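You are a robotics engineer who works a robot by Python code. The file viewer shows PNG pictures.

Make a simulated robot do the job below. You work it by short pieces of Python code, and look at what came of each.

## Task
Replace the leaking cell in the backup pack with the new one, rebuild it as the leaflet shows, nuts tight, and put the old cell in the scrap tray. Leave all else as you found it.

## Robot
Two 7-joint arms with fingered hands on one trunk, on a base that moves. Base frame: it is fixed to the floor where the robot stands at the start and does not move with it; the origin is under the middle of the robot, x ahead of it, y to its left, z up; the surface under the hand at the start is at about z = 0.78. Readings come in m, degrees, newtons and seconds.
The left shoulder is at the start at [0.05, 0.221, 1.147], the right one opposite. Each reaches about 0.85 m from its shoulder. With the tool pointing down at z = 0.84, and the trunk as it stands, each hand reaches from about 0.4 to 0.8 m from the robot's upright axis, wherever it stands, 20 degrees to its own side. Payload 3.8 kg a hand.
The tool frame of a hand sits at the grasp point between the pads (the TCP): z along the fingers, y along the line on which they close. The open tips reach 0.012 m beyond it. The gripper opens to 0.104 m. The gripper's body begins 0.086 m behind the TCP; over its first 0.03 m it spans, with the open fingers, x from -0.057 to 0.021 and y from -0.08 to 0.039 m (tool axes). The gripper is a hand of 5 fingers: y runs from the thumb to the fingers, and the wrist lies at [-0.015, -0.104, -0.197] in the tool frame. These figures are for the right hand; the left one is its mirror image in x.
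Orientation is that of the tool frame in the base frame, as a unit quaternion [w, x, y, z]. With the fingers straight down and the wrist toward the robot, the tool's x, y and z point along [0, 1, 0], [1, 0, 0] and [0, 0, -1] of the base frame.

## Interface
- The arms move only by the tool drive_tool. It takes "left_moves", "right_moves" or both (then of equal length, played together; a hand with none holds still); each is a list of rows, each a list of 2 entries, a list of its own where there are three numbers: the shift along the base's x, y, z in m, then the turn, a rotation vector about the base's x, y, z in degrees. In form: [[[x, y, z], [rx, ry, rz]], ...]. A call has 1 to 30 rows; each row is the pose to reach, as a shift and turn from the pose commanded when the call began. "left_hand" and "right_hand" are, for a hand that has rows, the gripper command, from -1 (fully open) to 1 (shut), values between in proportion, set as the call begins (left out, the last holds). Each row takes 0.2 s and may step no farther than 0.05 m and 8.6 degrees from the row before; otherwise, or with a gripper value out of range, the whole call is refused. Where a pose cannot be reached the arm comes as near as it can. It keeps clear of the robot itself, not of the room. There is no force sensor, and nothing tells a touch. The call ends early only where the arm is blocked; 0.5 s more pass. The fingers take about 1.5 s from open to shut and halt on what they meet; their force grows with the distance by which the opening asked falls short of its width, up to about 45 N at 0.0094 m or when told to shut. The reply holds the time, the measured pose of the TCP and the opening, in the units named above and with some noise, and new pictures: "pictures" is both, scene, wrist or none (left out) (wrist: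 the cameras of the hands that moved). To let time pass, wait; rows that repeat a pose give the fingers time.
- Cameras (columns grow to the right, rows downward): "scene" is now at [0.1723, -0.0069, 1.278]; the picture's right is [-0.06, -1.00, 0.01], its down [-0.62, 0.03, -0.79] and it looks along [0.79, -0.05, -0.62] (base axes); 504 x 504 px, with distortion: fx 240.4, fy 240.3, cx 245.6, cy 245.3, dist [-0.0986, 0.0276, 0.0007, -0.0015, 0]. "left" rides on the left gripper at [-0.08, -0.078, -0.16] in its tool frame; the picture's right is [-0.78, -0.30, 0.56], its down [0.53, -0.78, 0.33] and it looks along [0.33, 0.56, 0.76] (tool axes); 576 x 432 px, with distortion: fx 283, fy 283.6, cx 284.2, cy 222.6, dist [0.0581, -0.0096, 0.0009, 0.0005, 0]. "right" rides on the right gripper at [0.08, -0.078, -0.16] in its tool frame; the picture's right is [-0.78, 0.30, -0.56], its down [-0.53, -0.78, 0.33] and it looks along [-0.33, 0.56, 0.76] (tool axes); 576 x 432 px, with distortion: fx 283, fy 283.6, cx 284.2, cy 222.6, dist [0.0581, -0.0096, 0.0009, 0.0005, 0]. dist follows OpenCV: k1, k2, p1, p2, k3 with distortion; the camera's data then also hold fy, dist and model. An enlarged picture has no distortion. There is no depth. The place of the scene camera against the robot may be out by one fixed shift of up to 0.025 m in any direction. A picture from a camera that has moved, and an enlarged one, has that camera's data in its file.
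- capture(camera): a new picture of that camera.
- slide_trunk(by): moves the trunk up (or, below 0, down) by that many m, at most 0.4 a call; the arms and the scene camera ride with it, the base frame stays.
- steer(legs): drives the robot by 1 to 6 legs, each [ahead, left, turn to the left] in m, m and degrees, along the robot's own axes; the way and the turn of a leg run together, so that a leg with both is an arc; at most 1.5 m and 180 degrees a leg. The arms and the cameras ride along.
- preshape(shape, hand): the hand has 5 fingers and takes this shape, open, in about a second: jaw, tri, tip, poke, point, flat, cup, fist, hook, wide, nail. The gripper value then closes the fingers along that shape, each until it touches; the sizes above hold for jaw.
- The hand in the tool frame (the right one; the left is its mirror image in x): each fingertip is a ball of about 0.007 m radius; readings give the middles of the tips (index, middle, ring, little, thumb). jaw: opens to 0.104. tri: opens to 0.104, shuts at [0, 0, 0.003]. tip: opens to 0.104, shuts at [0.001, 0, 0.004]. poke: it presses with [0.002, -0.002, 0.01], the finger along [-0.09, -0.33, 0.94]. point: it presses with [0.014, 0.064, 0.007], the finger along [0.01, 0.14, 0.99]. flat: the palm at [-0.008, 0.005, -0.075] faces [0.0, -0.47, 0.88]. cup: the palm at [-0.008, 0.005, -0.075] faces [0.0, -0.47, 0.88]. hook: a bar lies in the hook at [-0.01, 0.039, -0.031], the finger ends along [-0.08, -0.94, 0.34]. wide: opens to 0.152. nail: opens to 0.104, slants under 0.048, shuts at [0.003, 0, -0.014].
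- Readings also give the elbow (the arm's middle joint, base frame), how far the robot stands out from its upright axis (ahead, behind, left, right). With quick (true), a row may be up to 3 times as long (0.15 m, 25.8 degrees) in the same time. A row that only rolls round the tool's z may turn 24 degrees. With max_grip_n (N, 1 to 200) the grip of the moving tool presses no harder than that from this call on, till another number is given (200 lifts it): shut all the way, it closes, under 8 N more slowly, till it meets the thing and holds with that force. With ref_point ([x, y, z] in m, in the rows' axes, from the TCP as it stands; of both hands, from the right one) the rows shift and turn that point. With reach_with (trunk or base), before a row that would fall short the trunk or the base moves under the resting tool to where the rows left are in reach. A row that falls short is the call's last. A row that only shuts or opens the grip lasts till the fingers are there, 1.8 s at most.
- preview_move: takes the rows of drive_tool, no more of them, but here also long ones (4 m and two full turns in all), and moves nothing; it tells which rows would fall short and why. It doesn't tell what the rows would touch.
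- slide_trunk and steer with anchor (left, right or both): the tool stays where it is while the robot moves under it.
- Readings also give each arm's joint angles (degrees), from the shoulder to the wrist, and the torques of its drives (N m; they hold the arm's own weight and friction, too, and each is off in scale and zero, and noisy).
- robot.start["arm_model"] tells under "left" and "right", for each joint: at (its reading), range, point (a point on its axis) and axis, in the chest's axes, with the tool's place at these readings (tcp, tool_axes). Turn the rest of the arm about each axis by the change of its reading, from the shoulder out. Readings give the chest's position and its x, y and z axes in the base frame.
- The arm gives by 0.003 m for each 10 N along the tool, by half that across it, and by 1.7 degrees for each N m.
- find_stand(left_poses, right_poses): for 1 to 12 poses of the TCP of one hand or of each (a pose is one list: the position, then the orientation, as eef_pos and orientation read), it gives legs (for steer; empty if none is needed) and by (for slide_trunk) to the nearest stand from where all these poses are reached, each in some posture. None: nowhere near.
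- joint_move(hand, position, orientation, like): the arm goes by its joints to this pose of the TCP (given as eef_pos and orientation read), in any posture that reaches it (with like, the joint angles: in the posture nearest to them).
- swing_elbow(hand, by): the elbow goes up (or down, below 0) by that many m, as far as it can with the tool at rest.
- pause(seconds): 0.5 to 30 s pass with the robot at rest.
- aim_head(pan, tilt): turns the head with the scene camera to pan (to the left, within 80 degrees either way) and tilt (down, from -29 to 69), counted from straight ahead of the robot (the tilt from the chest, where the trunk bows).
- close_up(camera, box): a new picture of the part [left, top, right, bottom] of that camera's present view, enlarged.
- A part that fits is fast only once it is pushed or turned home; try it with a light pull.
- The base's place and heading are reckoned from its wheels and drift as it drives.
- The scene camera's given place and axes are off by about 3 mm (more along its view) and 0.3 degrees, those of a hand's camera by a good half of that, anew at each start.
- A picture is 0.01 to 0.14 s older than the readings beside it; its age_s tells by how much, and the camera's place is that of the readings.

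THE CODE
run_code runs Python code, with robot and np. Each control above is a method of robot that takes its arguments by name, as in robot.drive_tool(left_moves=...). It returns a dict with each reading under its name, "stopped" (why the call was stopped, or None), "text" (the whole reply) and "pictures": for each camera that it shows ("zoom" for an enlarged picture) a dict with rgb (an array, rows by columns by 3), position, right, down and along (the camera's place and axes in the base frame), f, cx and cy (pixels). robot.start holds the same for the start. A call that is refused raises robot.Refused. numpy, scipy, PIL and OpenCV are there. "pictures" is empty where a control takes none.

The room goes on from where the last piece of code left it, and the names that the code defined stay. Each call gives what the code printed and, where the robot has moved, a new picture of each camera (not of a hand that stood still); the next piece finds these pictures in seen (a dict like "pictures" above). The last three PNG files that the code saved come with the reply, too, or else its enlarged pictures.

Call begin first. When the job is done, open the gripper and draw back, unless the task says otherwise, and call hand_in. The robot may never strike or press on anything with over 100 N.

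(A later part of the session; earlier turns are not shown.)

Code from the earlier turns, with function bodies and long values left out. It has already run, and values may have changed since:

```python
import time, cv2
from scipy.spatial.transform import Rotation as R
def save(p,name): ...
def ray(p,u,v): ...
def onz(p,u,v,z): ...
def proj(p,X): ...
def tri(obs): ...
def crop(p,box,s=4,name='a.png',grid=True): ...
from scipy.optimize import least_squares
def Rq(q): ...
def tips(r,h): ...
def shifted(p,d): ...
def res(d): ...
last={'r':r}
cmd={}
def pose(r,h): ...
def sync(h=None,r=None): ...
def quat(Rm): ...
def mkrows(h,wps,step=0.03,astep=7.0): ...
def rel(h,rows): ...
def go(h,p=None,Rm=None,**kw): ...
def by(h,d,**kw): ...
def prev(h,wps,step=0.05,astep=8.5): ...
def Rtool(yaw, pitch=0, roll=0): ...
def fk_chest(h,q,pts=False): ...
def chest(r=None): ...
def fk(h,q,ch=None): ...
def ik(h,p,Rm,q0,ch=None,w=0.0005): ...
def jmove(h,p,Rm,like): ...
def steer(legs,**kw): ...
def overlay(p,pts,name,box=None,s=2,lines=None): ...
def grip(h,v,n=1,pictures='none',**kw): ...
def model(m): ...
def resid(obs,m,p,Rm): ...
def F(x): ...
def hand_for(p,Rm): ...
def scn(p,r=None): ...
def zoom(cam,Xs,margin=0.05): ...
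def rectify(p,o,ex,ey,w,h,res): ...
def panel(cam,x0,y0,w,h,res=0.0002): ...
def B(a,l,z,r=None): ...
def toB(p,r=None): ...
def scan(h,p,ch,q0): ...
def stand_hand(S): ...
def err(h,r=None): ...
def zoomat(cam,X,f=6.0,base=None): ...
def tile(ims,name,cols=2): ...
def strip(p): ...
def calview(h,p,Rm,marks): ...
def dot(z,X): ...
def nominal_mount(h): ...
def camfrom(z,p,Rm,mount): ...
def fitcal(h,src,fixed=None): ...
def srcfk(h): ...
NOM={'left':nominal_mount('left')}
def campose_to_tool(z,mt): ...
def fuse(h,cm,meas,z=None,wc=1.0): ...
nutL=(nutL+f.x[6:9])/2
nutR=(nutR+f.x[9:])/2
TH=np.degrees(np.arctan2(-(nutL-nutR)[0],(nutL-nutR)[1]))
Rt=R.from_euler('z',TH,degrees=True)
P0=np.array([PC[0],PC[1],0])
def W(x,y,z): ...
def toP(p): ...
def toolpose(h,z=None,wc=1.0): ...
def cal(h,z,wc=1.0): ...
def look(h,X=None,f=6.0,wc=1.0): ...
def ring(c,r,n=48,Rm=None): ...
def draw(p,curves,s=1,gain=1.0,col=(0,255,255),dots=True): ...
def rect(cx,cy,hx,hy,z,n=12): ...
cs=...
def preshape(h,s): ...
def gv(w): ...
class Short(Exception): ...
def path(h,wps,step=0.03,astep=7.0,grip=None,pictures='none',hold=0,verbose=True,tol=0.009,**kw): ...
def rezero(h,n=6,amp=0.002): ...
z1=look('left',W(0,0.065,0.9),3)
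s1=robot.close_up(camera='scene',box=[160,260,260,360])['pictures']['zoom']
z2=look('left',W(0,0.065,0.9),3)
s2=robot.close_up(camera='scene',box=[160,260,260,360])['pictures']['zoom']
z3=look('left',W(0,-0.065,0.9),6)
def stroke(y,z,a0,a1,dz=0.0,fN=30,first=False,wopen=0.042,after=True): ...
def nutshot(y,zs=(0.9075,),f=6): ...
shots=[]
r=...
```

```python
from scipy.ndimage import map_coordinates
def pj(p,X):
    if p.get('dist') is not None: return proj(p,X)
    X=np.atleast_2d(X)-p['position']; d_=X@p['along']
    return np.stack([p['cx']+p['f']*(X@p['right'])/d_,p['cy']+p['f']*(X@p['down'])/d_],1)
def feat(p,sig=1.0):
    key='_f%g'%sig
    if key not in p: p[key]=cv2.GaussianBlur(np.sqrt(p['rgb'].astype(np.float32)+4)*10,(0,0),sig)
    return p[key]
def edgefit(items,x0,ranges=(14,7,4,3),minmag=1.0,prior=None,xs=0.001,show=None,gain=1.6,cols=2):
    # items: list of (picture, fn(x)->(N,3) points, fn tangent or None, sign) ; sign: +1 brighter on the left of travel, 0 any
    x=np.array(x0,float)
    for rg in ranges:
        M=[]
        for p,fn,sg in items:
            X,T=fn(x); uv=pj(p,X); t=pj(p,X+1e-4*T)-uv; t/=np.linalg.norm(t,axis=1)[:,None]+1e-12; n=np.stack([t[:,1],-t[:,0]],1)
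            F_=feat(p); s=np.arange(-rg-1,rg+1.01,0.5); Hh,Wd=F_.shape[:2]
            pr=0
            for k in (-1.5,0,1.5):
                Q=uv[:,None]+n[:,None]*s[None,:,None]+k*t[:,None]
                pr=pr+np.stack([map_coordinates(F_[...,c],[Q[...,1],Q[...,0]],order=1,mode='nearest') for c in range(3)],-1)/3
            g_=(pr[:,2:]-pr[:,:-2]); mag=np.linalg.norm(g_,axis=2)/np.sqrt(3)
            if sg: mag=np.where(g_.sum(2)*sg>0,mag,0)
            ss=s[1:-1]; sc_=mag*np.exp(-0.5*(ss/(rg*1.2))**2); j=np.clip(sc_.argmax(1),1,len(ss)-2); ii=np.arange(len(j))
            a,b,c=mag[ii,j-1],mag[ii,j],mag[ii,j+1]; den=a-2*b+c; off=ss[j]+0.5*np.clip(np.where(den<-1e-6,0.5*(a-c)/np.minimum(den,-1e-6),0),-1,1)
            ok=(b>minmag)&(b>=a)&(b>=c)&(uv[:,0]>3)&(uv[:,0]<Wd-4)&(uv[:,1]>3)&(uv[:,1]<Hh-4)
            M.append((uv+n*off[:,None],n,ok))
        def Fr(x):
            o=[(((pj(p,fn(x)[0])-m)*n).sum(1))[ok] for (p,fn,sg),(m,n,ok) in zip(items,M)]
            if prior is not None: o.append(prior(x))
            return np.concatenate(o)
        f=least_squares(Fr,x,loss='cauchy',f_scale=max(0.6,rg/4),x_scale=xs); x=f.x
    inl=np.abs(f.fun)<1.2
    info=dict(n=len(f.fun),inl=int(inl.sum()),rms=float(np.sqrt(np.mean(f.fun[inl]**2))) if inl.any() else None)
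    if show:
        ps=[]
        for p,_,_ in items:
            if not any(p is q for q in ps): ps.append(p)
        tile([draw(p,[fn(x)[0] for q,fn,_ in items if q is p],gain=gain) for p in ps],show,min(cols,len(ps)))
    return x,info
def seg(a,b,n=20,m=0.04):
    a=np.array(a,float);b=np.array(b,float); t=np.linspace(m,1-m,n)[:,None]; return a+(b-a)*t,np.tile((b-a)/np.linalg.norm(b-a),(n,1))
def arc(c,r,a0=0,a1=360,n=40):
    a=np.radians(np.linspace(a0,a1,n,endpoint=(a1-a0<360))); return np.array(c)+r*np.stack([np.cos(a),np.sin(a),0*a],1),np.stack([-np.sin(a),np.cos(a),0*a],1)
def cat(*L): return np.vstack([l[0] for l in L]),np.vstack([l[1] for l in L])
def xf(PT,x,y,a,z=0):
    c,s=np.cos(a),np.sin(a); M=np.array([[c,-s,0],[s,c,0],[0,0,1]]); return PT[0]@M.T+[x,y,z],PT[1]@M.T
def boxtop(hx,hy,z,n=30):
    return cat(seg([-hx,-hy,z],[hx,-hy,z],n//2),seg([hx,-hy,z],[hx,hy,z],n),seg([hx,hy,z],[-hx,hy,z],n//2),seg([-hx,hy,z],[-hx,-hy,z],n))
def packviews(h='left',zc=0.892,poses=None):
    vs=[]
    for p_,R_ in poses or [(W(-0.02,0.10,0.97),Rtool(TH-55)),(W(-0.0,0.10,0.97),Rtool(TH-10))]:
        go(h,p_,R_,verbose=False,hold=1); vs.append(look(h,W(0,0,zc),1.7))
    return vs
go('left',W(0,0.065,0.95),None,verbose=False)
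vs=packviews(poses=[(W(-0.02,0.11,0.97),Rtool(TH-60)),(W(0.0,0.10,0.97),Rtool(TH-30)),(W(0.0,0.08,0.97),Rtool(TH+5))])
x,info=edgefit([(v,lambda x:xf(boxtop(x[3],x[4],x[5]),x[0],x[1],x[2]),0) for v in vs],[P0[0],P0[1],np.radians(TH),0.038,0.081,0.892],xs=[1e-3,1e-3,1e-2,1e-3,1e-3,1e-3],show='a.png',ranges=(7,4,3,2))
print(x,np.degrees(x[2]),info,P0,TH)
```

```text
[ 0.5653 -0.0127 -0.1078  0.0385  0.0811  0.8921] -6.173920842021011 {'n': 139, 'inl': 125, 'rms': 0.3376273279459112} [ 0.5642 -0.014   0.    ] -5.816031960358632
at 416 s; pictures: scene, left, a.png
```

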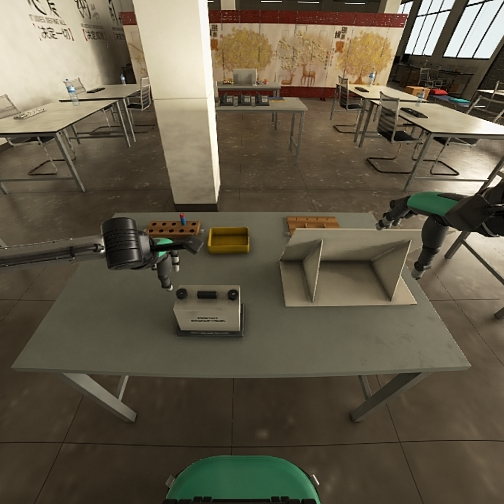

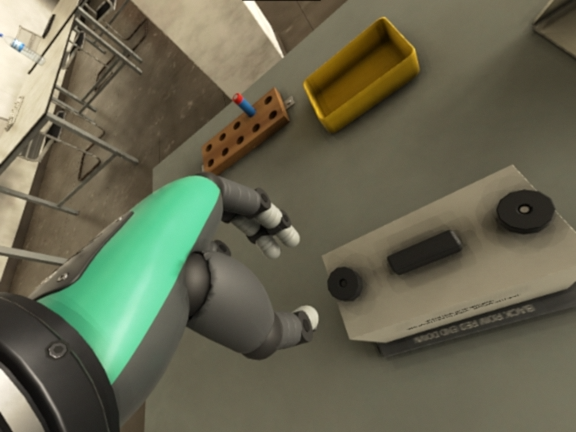

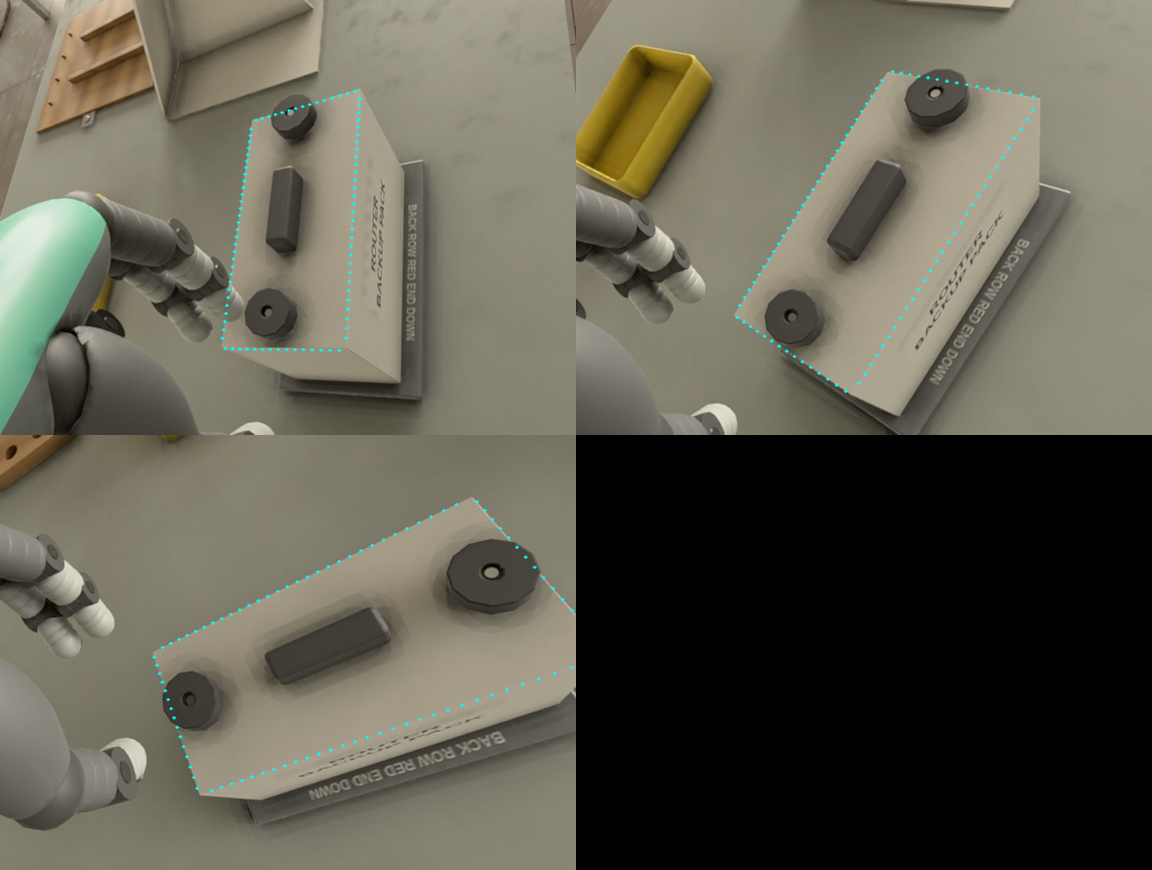

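```python
def rodviews(h,poses,marks,fn=None):
    ob={k:[] for k in marks}; ims=[]
    for p_,R_ in poses:
        go(h,p_,R_,verbose=False,hold=1)
        for k,X in marks.items():
            z=look(h,X,6); d_=(fn or dot)(z,X); ims.append(z)
            if d_: ob[k].append((z,d_[0],d_[1]))
    return ob,ims
ob,ims=rodviews('left',[(W(0.0,0.08,0.97),Rtool(TH+5)),(W(0.0,0.04,0.97),Rtool(TH-30)),(W(0.03,0.05,0.97),Rtool(TH-60)),(W(0.06,0.11,0.96),Rtool(TH-20))],dict(L=nutL,R=nutR))
for k in ob:
    print(k,[np.round(toP(onz(z,u,v,0.9067))*1000,1) for z,u,v in ob[k]])
    if len(ob[k])>1: X,e=tri(ob[k]); print(toP(X),np.round(np.array(e)*1000,2))
print(last['r']['robot x, y, heading'])
s3=robot.close_up(camera='scene',box=[160,260,260,360])['pictures']['zoom']
tile([s2,s3],'a.png'); print(strip(s2),strip(s3))
```

```text
L [array([  2.1,  65.6, 906.7]), array([  1.6,  65.8, 906.7])]
[0.001  0.0658 0.9096] [0.02 0.02]
R [array([  0.4, -63.8, 906.7]), array([  0. , -63.4, 906.7]), array([  0.5, -63.8, 906.7]), array([  1.4, -63.4, 906.7])]
[ 0.0011 -0.0643  0.9051] [0.2  0.42 0.46 0.58]
[0.0601, -0.05, -6.0]
{'position': array([ 0.18  , -0.0614,  1.4027]), 'right': array([-0.1039, -0.9946,  0.    ]), 'down': array([-0.6641,  0.0694, -0.7444]), 'along': array([ 0.7404, -0.0773, -0.6677]), 'f': 1168.5, 'cx': 430.4, 'cy': -71.6, 'age_s': 0.023} {'position': array([ 0.1806, -0.0614,  1.4012]), 'right': array([-0.1039, -0.9946,  0.    ]), 'down': array([-0.6648,  0.0695, -0.7438]), 'along': array([ 0.7397, -0.0773, -0.6684]), 'f': 1168.5, 'cx': 430.4, 'cy': -71.6, 'age_s': 0.021}
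at 421 s; pictures: scene, left, a.png
```

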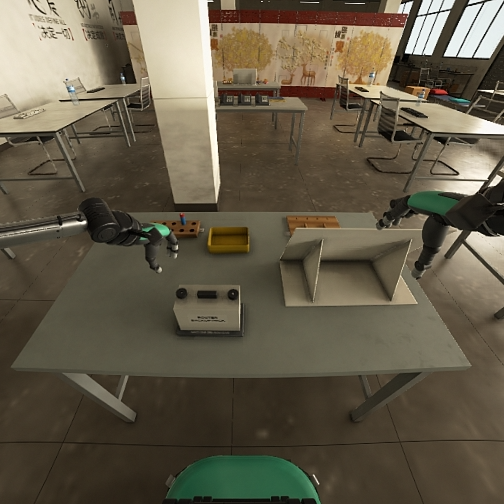

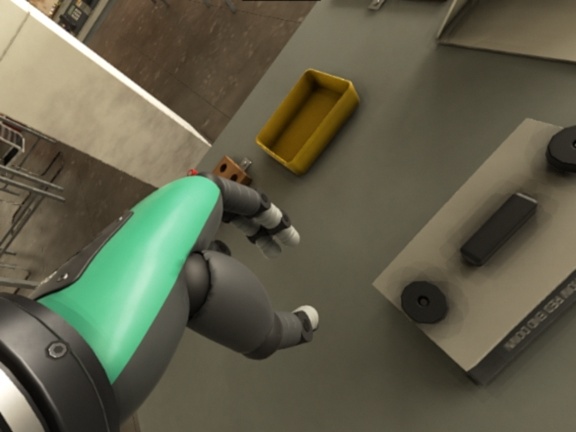

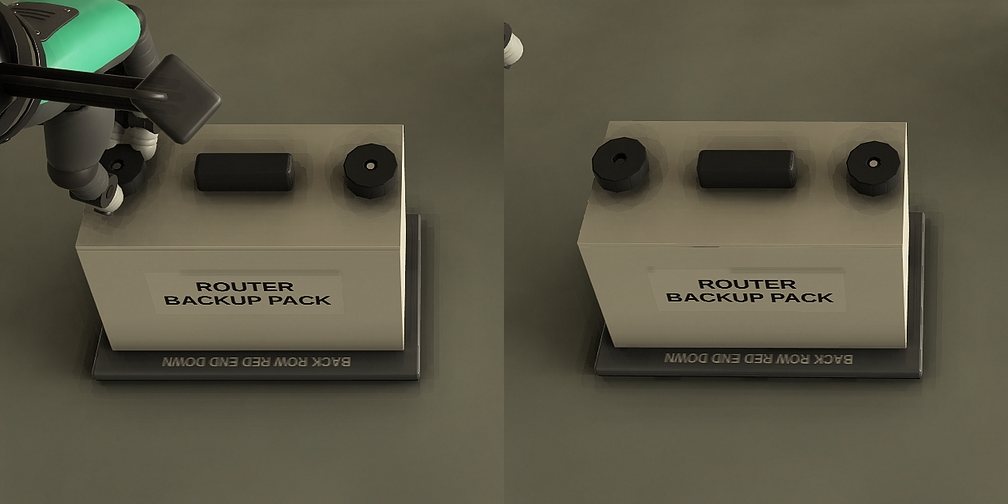

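```python
def setpack(x,y,a):
    global P0,TH,Rt
    P0=np.array([x,y,0.]); TH=float(a); Rt=R.from_euler('z',TH,degrees=True)
setpack(0.5652,-0.0130,-6.1)
cmd['left']=(cmd['left'][0],R.from_rotvec(np.radians([0.03,0.32,-0.11]))*cmd['left'][1])
def fuse(h,cm,meas,z=None,wc=1.0):
    Rs=[cm[1],meas[1]]; w=[wc*0.4+1e-6,1]
    if z is not None:
        pc,Rc=campose_to_tool(z,NOM[h]); Rs.append(Rc); w.append(1)
    Rm=R.from_quat([x.as_quat() for x in Rs]).mean(weights=w)
    ps=[cm[0],meas[0]]+([pc-Rm.apply(NOM[h][0])] if z is not None else []); w[0]=wc+1e-6
    return np.average(ps,axis=0,weights=w),Rm
def cylsil(p,c,r,hgt,n=24,span=85):
    # c: centre of the top face. far rim of the top, near rim of the bottom
    v=np.array(c)-p['position']; az=np.degrees(np.arctan2(v[1],v[0]))
    return cat(arc(c,r,az-span,az+span,n),arc(np.array(c)-[0,0,hgt],r,az+180-span,az+180+span,n))
def nutfit(vs,c0,show=None,ranges=(20,10,5,4)):
    x,info=edgefit([(v,(lambda x,v=v:cylsil(v,x[:3],0.0138,0.0101)),-1) for v in vs],c0,ranges=ranges,show=show,minmag=2.5,gain=1.8)
    return x,info
def open_(w,h='left'):
    r=robot.drive_tool(**{h+'_moves':[[[0,0,0],[0,0,0]]],h+'_hand':gv(w)}); last['r']=r; return r
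def close_(fN,h='left',n=2):
    r=robot.drive_tool(**{h+'_moves':[[[0,0,0],[0,0,0]]]*n,h+'_hand':1.0},max_grip_n=fN); last['r']=r; return r
def turn(c,a0,a1,dz,fN=12,log=None):
    p=np.array([c[0],c[1],c[2]-0.001])
    go('left',p,Rtool(TH+a0),astep=10,verbose=False)
    r=close_(fN); w0=r['left_width']
    r=go('left',p+[0,0,dz],Rtool(TH+a1),astep=7,verbose=False)
    e=err('left'); t_=np.array(r['left_fingertips'])[[0,1,4],1]
    s='w %.1f>%.1f e %s tips %s'%(w0*1e3,r['left_width']*1e3,np.round(e*1e3,1),np.round(t_*1e3))
    return r,s,e
def nutmeasure(c,a0,a1,show=None):
    p=np.array([c[0],c[1],c[2]-0.001])
    go('left',p,Rtool(TH+a1),astep=10,verbose=False); v1=look('left',c,5)
    go('left',p,Rtool(TH+a0),astep=10,verbose=False); v2=look('left',c,5)
    return nutfit([v1,v2],c,show)
cN=W(0,0.065,0.9095)
go('left',cN+[0,0,0.03],Rtool(TH+45),verbose=False)
t=time.time(); cN,info=nutmeasure(cN,-70,45,'a.png'); print(toP(cN),info,time.time()-t)
for k in range(3):
    for j in range(3):
        r,s,e=turn(cN+[0,0,0.0003*j],-70,45,0.0003); open_(0.042); print(s)
    cN,info=nutmeasure(cN+[0,0,0.0009],-70,45,'b.png'); print(toP(cN),info,time.time()-t)
```

```text
[-0.0002  0.0646  0.9091] {'n': 57, 'inl': 34, 'rms': 0.7133609530177084} 4.674089670181274
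w 20.1>19.5 e [ 0.4 -0.9 -0.8] tips [ 14.  16. -19.]
w 20.4>19.6 e [-0.   0.3  0.4] tips [ 16.  14. -19.]
w 19.6>19.3 e [ 0.4 -0.6  0.1] tips [ 15.  17. -18.]
[-0.0005  0.0646  0.9102] {'n': 50, 'inl': 34, 'rms': 0.6652969694516385} 54.208985805511475
w 20.7>18.4 e [ 0.  -0.  -0.5] tips [ 16.  16. -18.]
w 17.7>17.9 e [ 1.1 -1.1 -0. ] tips [ 15.  16. -18.]
w 19.1>18.2 e [-0.1 -0.   0.1] tips [ 17.  15. -17.]
[0.0006 0.0646 0.911 ] {'n': 47, 'inl': 29, 'rms': 0.6126849219662125} 104.60155463218689
w 20.5>21.1 e [-0.   0.1  0.6] tips [ 15.  15. -20.]
w 18.3>18.0 e [0.3 0.5 0.8] tips [ 16.  14. -19.]
w 18.9>19.5 e [ 1.   0.6 -0.4] tips [ 15.  15. -20.]
[0.0006 0.0648 0.9112] {'n': 66, 'inl': 39, 'rms': 0.7345424282515807} 152.38080430030823
at 528 s; pictures: scene, left, a.png, b.png
```

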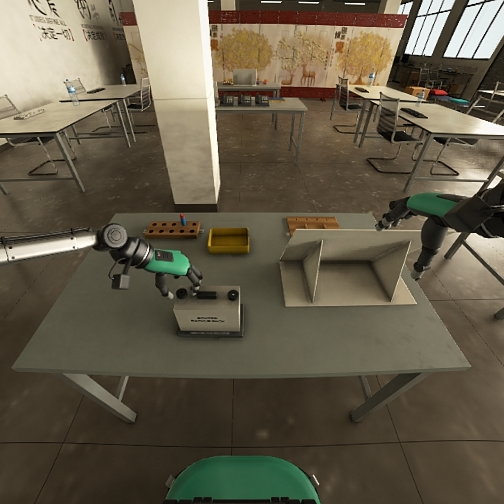

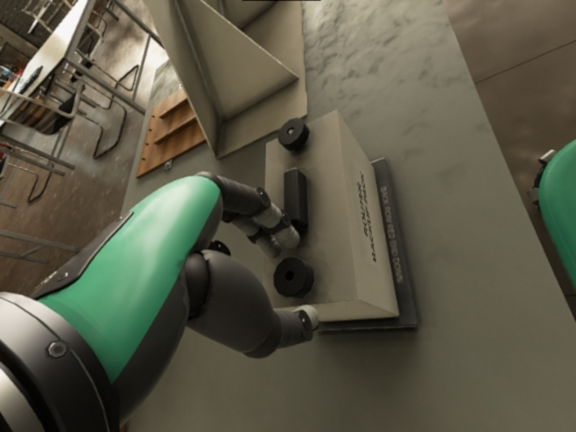

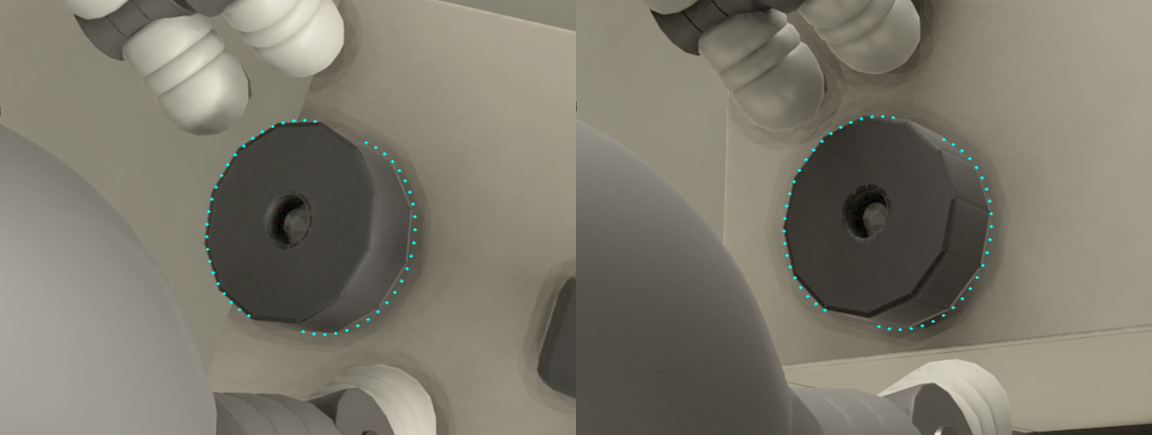

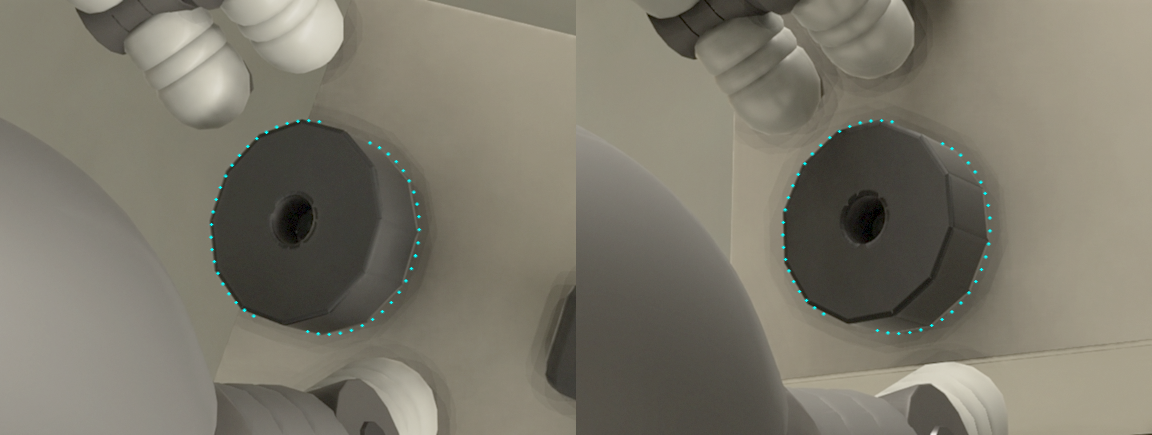

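```python
PITCH=0.0008
hist=[]
def unscrew(c,rounds,per=4,a0=-75,a1=50,sign=1,fN=12,show='a.png'):
    dz=sign*PITCH*abs(a1-a0)/360; t=time.time()
    s0,s1_=(a0,a1) if sign>0 else (a1,a0)
    for k in range(rounds):
        es=[]
        for j in range(per):
            r,s,e=turn(c+[0,0,dz*j],s0,s1_,dz,fN); open_(0.042); es.append(np.linalg.norm(e))
            if np.linalg.norm(e)>0.003 or r['left_width']<0.012: print('odd stroke',s)
            if np.linalg.norm(e)>0.004 or r['left_width']<0.01: return c
        c2,info=nutmeasure(c+[0,0,dz*per],s0,s1_,show); hist.append(c2.copy())
        print(np.round(toP(c2)*1000,1),info['inl'],'max e %.1f'%(max(es)*1e3),int(time.time()-t))
        if np.linalg.norm(c2-c-[0,0,dz*per])>0.0025 or info['inl']<15: print('check'); return c2
        c=np.r_[(c[:2]+c2[:2])/2,(c2[2]*2+c[2]+dz*per)/3]
    return c
cN=unscrew(cN,3)
```

```text
[  0.1  65.1 911. ] 30 max e 1.6 64
[  0.4  63.9 911.9] 31 max e 1.4 118
[ -0.   65.5 911. ] 33 max e 1.2 182
check
at 657 s; pictures: scene, left, a.png
```

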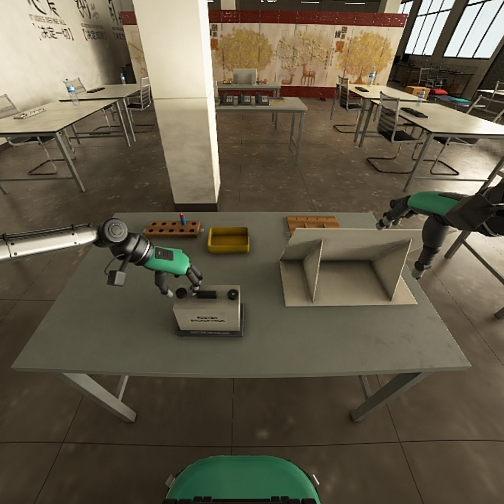

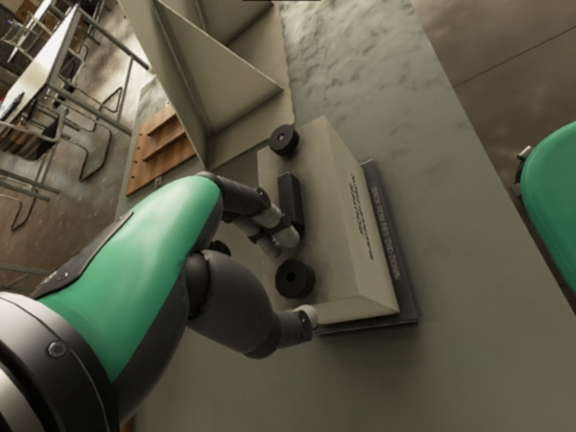

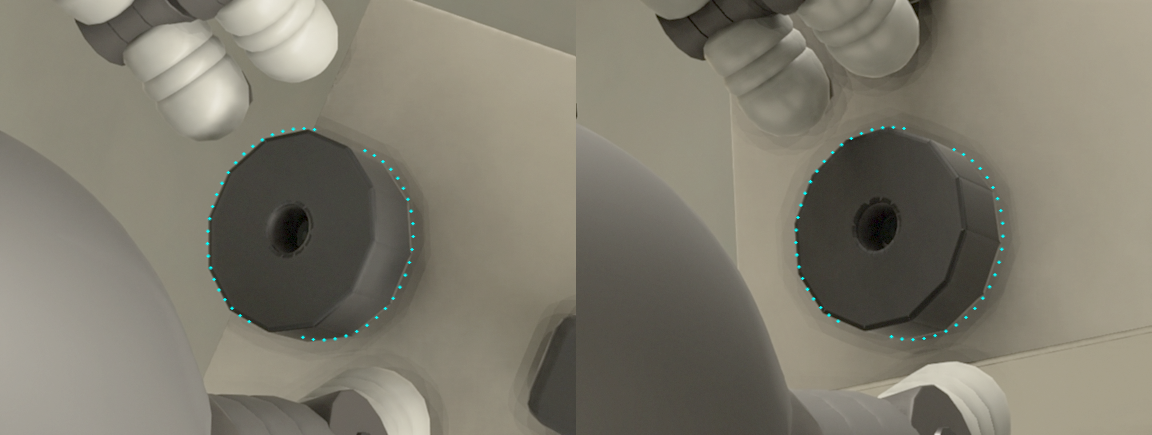

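```python
cN=W(0.0002,0.0648,0.9112)
go('left',cN-[0,0,0.0015],Rtool(TH-20),verbose=False); r=close_(12); print(r['left_width'])
v1=look('left',cN,3)
r=by('left',[0,0,0.003],step=0.001); v2=look('left',cN+[0,0,0.003],3)
for v in (v1,v2):
    x,info=edgefit([(v,lambda x,v=v:cylsil(v,[cN[0],cN[1],x[0]],0.0138,0.0101),-1)],[cN[2]+(0.002 if v is v2 else 0)],ranges=(12,6,3),minmag=2.5); print(x,info)
tile([draw(v,[ring(cN,0.014)],gain=1.8) for v in (v1,v2)],'a.png')
```

```text
0.021
left at P [-0.0007  0.0649  0.9119] err mm [-0.9  0.2 -0.8] deg [-0.4 -0.1  0.1] w 0.0187
[0.9115] {'n': 11, 'inl': 4, 'rms': 0.44377063291226887}
[0.9135] {'n': 17, 'inl': 8, 'rms': 0.7346009002482244}
at 662 s; pictures: scene, left, a.png
```

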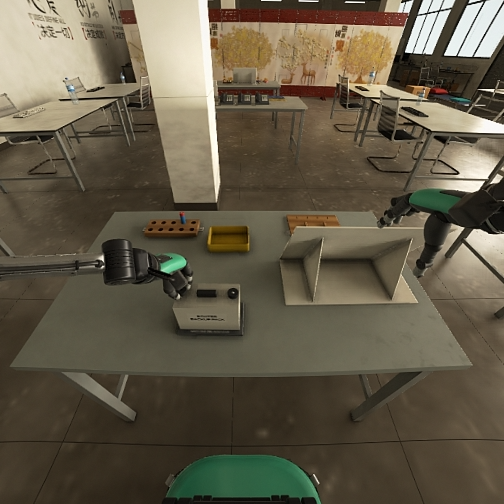

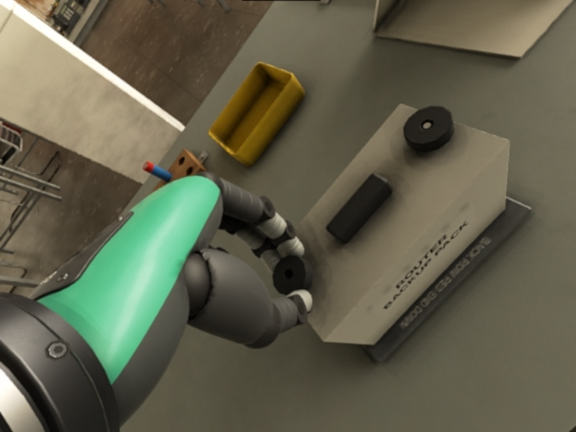

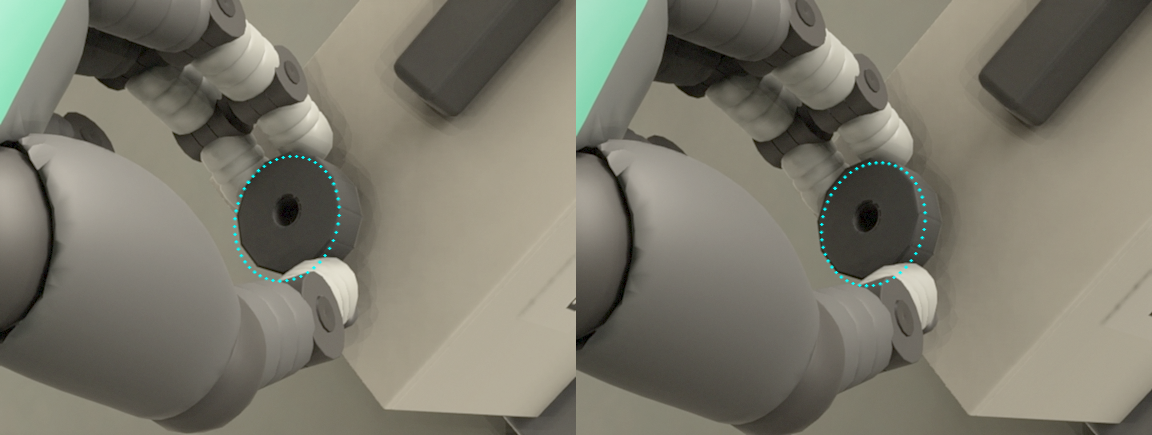

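```python
for k in range(8):
    r=by('left',[0,0,0.002],step=0.001,verbose=False); e=err('left'); print(np.round(e*1e3,1),r['left_width'])
    if e[2]<-0.002: break
v2=look('left',cmd['left'][0],3); s3=robot.close_up(camera='scene',box=[160,260,260,360])['pictures']['zoom']
tile([draw(v2,[[W(0,0.065,0.9067)]],gain=1.8),s3],'a.png')
```

```text
[0.7 1.3 0.6] 0.0187
[ 1.3 -0.2  0.8] 0.0187
[ 1.5 -0.9  0.1] 0.0187
[ 0.8 -1.1  0.2] 0.0187
[ 0.9 -0.2 -0.6] 0.0187
[ 1.1 -0.9 -0.5] 0.0187
[-0.4  0.4 -0.6] 0.0175
[ 0.1 -0.1  0.2] 0.0189
at 667 s; pictures: scene, left, a.png
```

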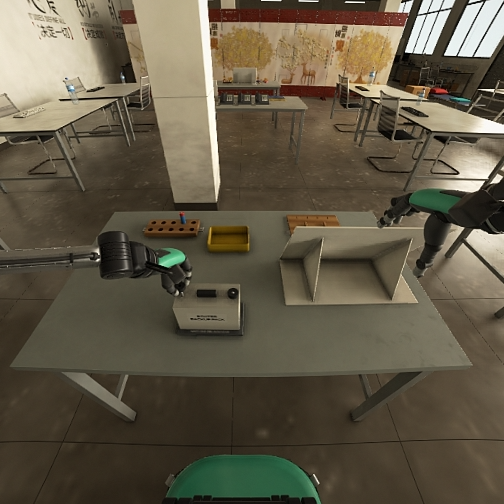

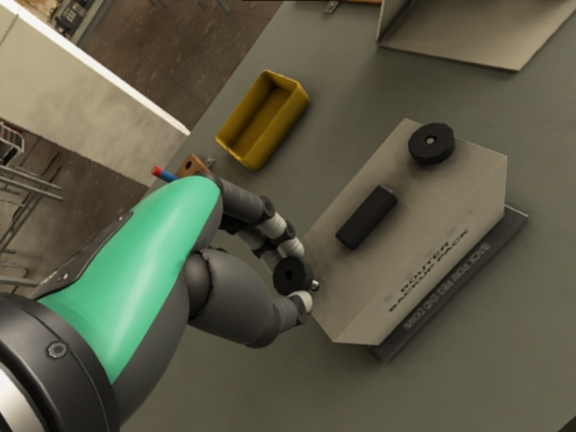

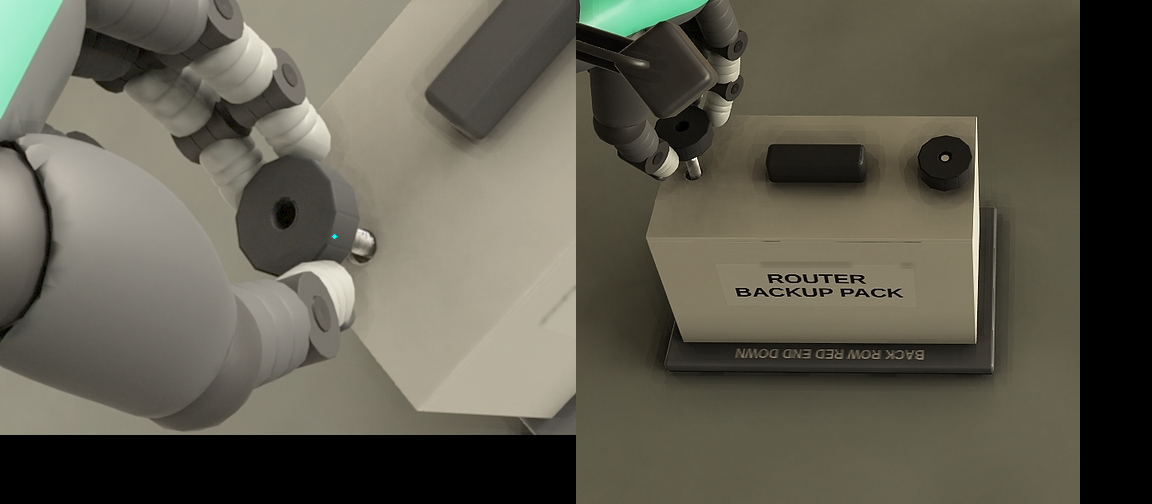

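```python
def touchdown(h,zmin,step=0.001,thr=0.0016,verbose=True):
    out=[]
    while cmd[h][0][2]-step>=zmin-1e-6:
        r=by(h,[0,0,-step],verbose=False); e=err(h); out.append((round(cmd[h][0][2]*1e3,1),round(e[2]*1e3,1),r[h+'_joint torques'][0]))
        if e[2]>thr: break
    if verbose: print('touch',out)
    return last['r']
NP1=(0.06,0.19); NP2=(0.06,0.27)
r=path('left',[(W(0,0.065,0.96),None),(W(0.06,0.19,0.96),Rtool(TH)),(W(*NP2,0.9),None),(W(*NP2,0.805),None)],step=0.02)
print(r['chest position'],r['left_joint angles'])
r=go('left',W(*NP2,0.798),step=0.003)
r=touchdown('left',0.791)
v2=look('left',cmd['left'][0],3); tile([draw(v2,[ring(W(*NP2,0.7955),0.014)],gain=1.8)],'a.png',1)
```

```text
left at P [0.0595 0.271  0.8058] err mm [-0.4  1.   0.8] deg [-0.2 -0.5 -0.1] w 0.0189
[0.045, -0.0469, 1.2758] [76.7, 53.5, -116.5, 73.9, 49.7, -19.6, 57.9]
left at P [0.0596 0.2709 0.7976] err mm [-0.4  0.9 -0.4] deg [-0.  -0.5 -0.1] w 0.0189
touch [(np.float64(797.0), np.float64(0.5), 14.43), (np.float64(796.0), np.float64(0.0), 14.69), (np.float64(795.0), np.float64(0.6), 14.43), (np.float64(794.0), np.float64(-0.4), 14.64), (np.float64(793.0), np.float64(0.1), 14.52), (np.float64(792.0), np.float64(0.0), 14.23), (np.float64(791.0), np.float64(0.9), 13.91)]
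at 676 s; pictures: scene, left, a.png
```

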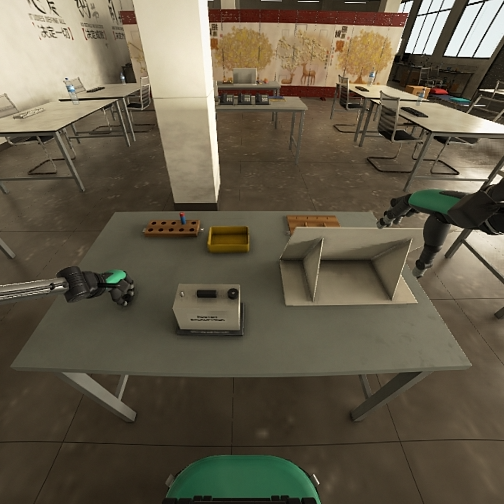

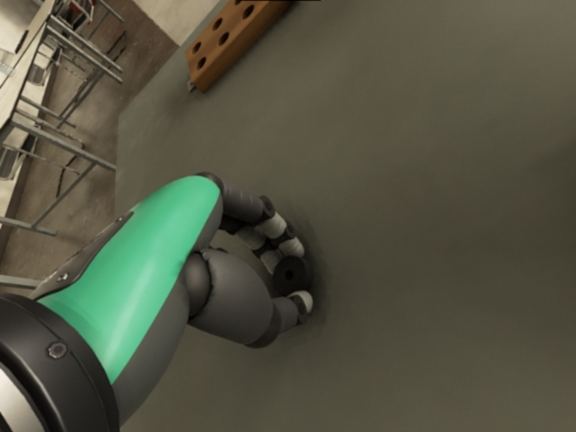

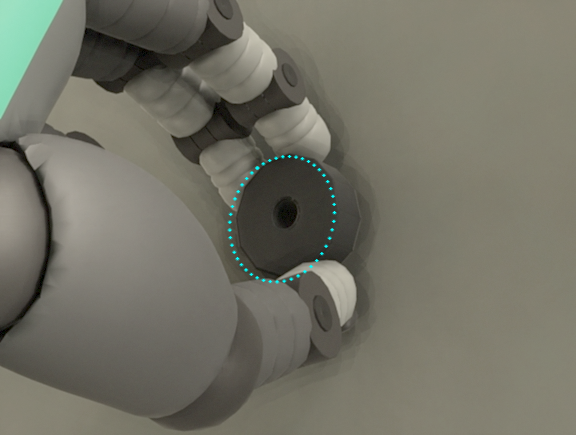

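```python
r=by('left',[0,0,0.001],verbose=False); open_(0.044)
r=by('left',[0,0,0.03],step=0.01); va=look('left',W(*NP2,0.79),5)
r=go('left',None,Rtool(TH-50)); vb=look('left',W(*NP2,0.79),5)
nA,info=nutfit([va,vb],W(*NP2,0.7945),'a.png'); print('nut A',toP(nA),info)
r=path('left',[(W(*NP2,0.96),Rtool(TH-20)),(W(0,0.1,0.97),None)])
r=robot.swing_elbow(hand='left',by=-0.12); last['r']=r; print(r['left_joint angles'],r['left_elbow'],np.round(err('left')*1e3,1))
cN=W(0,-0.065,0.9075)
print(prev('left',[(cN+[0,0,0.04],Rtool(TH+45)),(cN,None),(cN,Rtool(TH-65))]))
```

```text
left at P [0.0601 0.2701 0.8222] err mm [0.1 0.1 0.2] deg [-0.  -0.6 -0.1] w 0.0455
left at P [0.0607 0.2697 0.8222] err mm [ 0.6 -0.4  0.2] deg [-0.4  0.   0.1] w 0.0455
nut A [0.0605 0.2687 0.7944] {'n': 47, 'inl': 23, 'rms': 0.6980925774325634}
left at P [-0.0002  0.101   0.9708] err mm [-0.1  1.1  0.8] deg [-0.2 -0.3  0.4] w 0.0455
[42.6, 56.5, -50.3, 112.0, 48.5, -61.7, 28.7] [0.2593, 0.3854, 1.1482] [-0.   1.3  0.6]
every row is in reach
left fingertips at the last pose, as now bent (base frame): [[0.56, -0.108, 0.904], [0.577, -0.102, 0.905], [0.58, -0.063, 0.963], [0.59, -0.058, 0.97], [0.549, -0.049, 0.905]]
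at 687 s; pictures: scene, left, a.png
```

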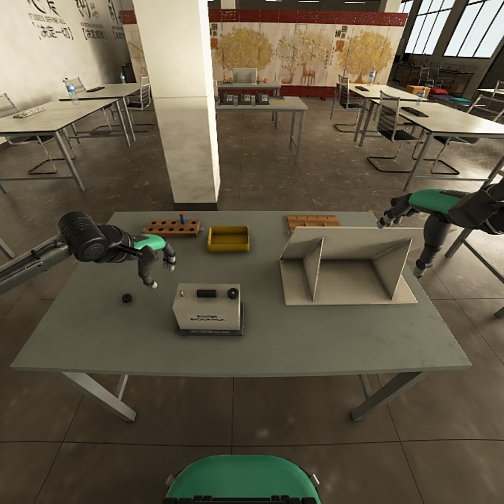

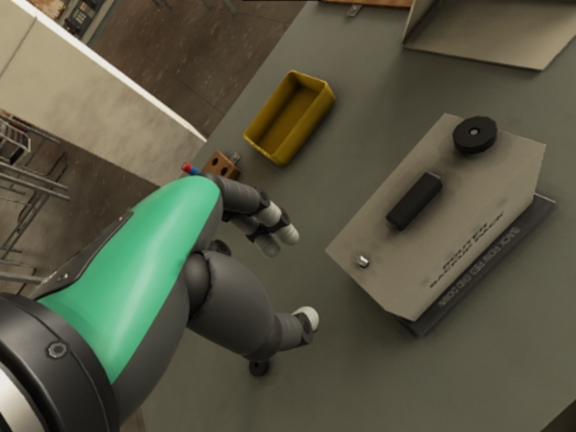

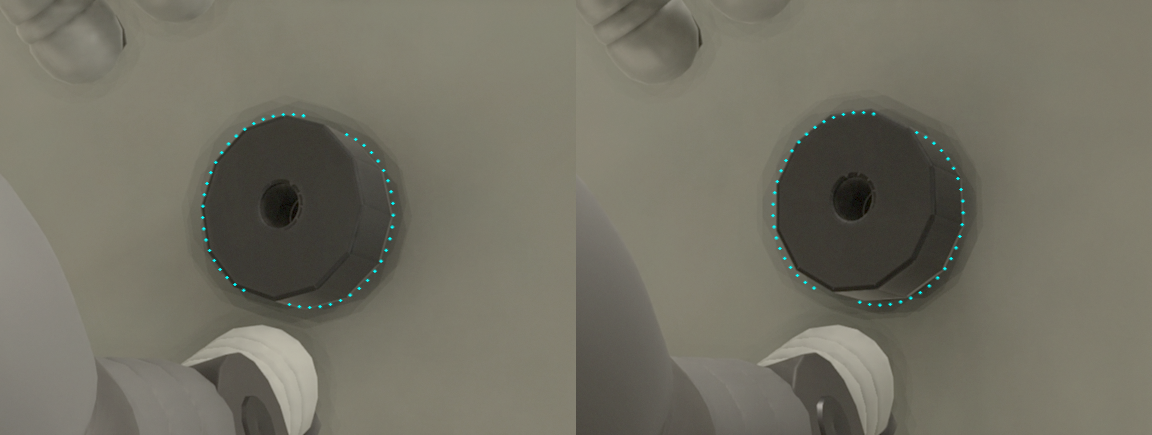

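```python
open_(0.042)
go('left',cN+[0,0,0.04],Rtool(TH+40),verbose=False)
cN,info=nutmeasure(cN,-60,40,'a.png'); print(toP(cN),info); nutR_tight=cN.copy()
def jac(h,r=None):
    r=r or last['r']; q=np.array(r[h+'_joint angles']); ch=chest(r); p0,R0,_=fk(h,q,ch); J=np.zeros((6,7))
    for i in range(7):
        q2=q.copy(); q2[i]+=0.1; p,Ro,_=fk(h,q2,ch); J[:3,i]=(p-p0)/np.radians(0.1); J[3:,i]=R.from_matrix(Ro@R0.T).as_rotvec()/np.radians(0.1)
    return J
SIG=np.array([0.08,0.08,0.08,0.1,0.015,0.018,0.012])
def torq(h,n=1):
    T=[last['r'][h+'_joint torques']]
    for i in range(n-1): last['r']=robot.pause(seconds=0.5); T.append(last['r'][h+'_joint torques'])
    return np.mean(T,0)
def wrench(h,dt):
    J=jac(h); return np.linalg.lstsq(J.T/SIG[:,None],dt/SIG,rcond=None)[0]
go('left',cN-[0,0,0.001],Rtool(TH-30),verbose=False)
ref=[]
for a in range(-28,-8,2):
    go('left',None,Rtool(TH+a),verbose=False); ref.append(torq('left'))
go('left',None,Rtool(TH-32),verbose=False);go('left',None,Rtool(TH-30),verbose=False); r=close_(20); print(r['left_width'])
for a,t0 in zip(range(-28,-8,2),ref):
    r=go('left',None,Rtool(TH+a),verbose=False); print(a,np.round(wrench('left',torq('left')-t0),2),np.round(err('left')*1e3,1))
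open_(0.042)
```

```text
[-0.0008 -0.0657  0.9074] {'n': 51, 'inl': 29, 'rms': 0.5895037975300013}
0.0205
-28 [ 2.58  2.43  2.11 -0.32  0.26 -0.21] [-0.4  0.2  0.3]
-26 [ 4.46  0.71  0.8   0.09  0.36 -0.05] [-0.3  0.2  0.4]
-24 [ 0.6   1.98  3.8   0.16 -0.1   0.22] [-0.3  0.1  0.4]
-22 [ 5.32  0.45  2.91  0.25  0.87 -0.09] [-0.4 -0.1  0.4]
-20 [2.11 0.96 2.88 0.25 0.08 0.17] [-0.8 -1.5  0.3]
-18 [ 0.11  2.58  2.04 -0.22 -0.38  0.08] [-0.6 -1.7  0.3]
-16 [ 1.68  1.96  0.93 -0.22 -0.06  0.  ] [-0.5 -1.8  0.1]
-14 [ 1.09  1.78  0.51 -0.01 -0.02  0.05] [ 1.4 -0.2  0.2]
-12 [ 1.31  3.18  1.88 -0.16  0.18 -0.11] [1.4 0.  0.3]
-10 [ 0.92  1.65  1.58 -0.08  0.12 -0.  ] [ 1.4 -0.1  0.3]
at 711 s; pictures: scene, left, a.png
```

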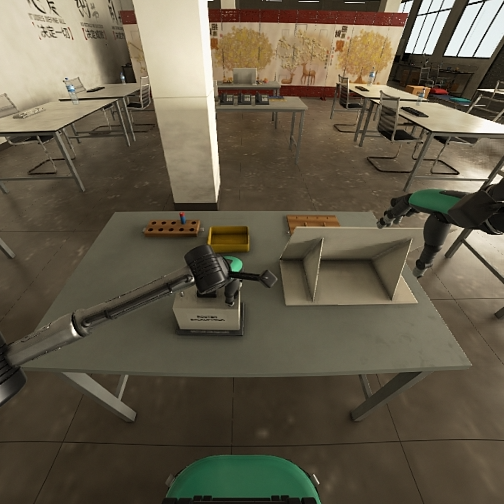

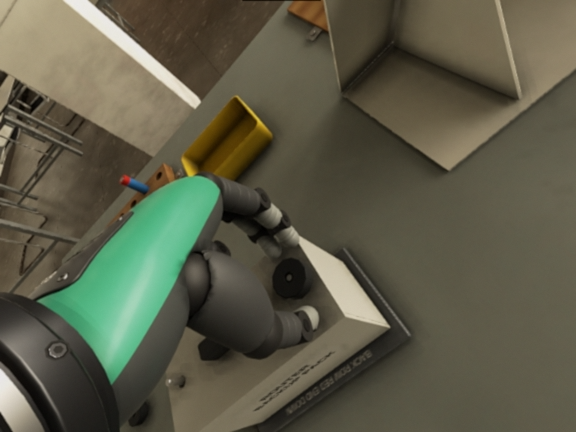

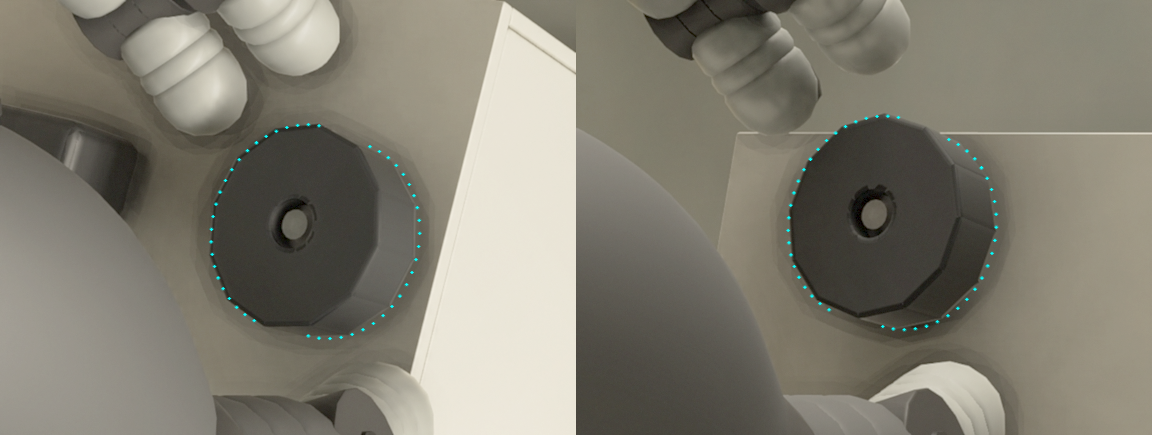

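```python
cN=unscrew(cN,4,a0=-62,a1=45)
print(last['r']['left_joint angles'])
```

```text
[ -0.5 -65.4 908.3] 34 max e 2.3 77
[ -0.4 -65.2 909.6] 27 max e 2.3 147
[ -0.  -65.4 910.3] 31 max e 1.3 219
[ -0.4 -66.3 911.5] 34 max e 1.7 307
[73.7, 36.1, -93.0, 90.1, 80.7, -39.6, -9.2]
at 874 s; pictures: scene, left, a.png
```

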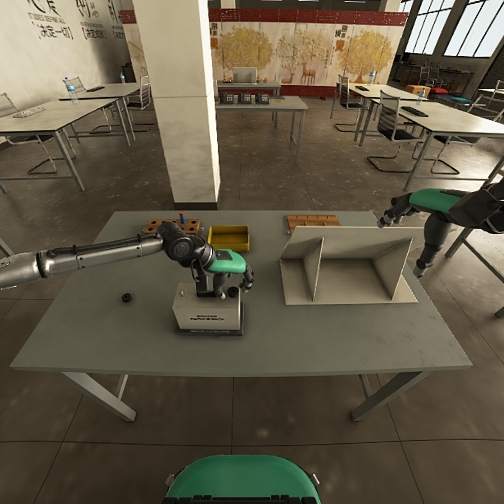

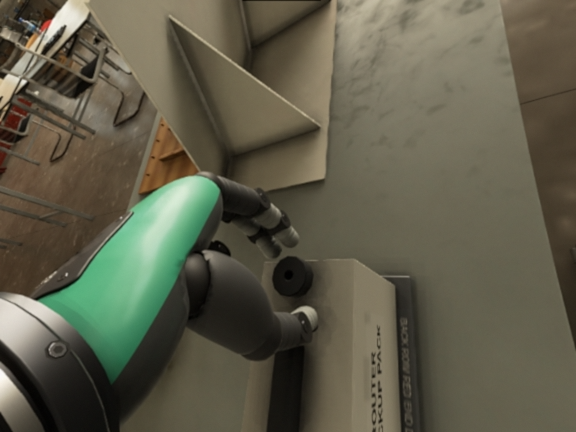

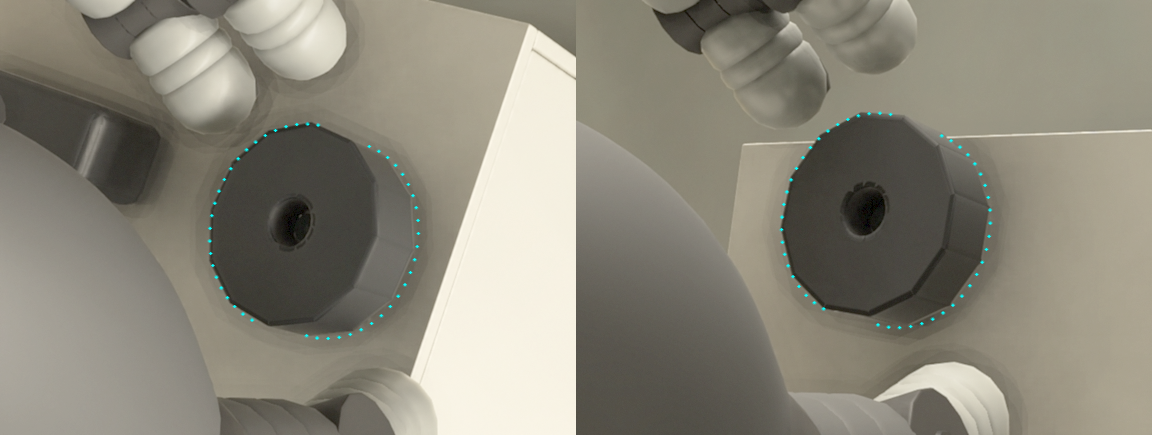

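```python
cN=unscrew(cN,1,per=3,a0=-62,a1=45)
cN[2]=0.9113
r,s,e=turn(cN-[0,0,0.0005],-62,-15,0.0002); print(s)
t0=torq('left',2)
for k in range(10):
    r=by('left',[0,0,0.002],step=0.001,verbose=False); e=err('left'); print(np.round(e*1e3,1),r['left_width'],np.round(torq('left')-t0,2)[:4])
    if e[2]<-0.0018: break
v2=look('left',cmd['left'][0],3); s3=robot.close_up(camera='scene',box=[160,260,260,360])['pictures']['zoom']
tile([draw(v2,[[W(0,-0.065,0.9067)]],gain=1.8),s3],'a.png')
```

```text
[ -0.3 -65.3 911.5] 29 max e 1.9 70
w 17.1>16.1 e [ 1.4  0.1 -0.1] tips [ 13.  15. -21.]
[ 1.4  0.9 -0.7] 0.0161 [-0.24  0.97 -0.24  0.3 ]
[ 0.7 -0.5 -1.4] 0.0161 [-0.24 -0.25  0.43 -0.08]
[ 0.  -0.5 -0.3] 0.0161 [0.08 0.6  0.32 0.14]
[-0.9 -0.7 -0.7] 0.016 [ 0.3   0.36  0.33 -0.05]
[ 0.7 -0.5 -0.7] 0.016 [0.22 0.41 0.46 0.15]
[-0.5 -0.7  0. ] 0.016 [-0.08  0.42  0.34  0.05]
[ 0.4 -0.7  0.6] 0.0164 [0.03 0.41 0.51 0.31]
[ 1.2 -0.9 -1.2] 0.0164 [0.21 0.24 0.41 0.02]
[ 1.  -0.2 -0.9] 0.0164 [ 0.17 -0.62  0.42  0.03]
[ 0.9 -0.3 -0.5] 0.0164 [0.12 0.38 0.42 0.21]
at 917 s; pictures: scene, left, a.png
```

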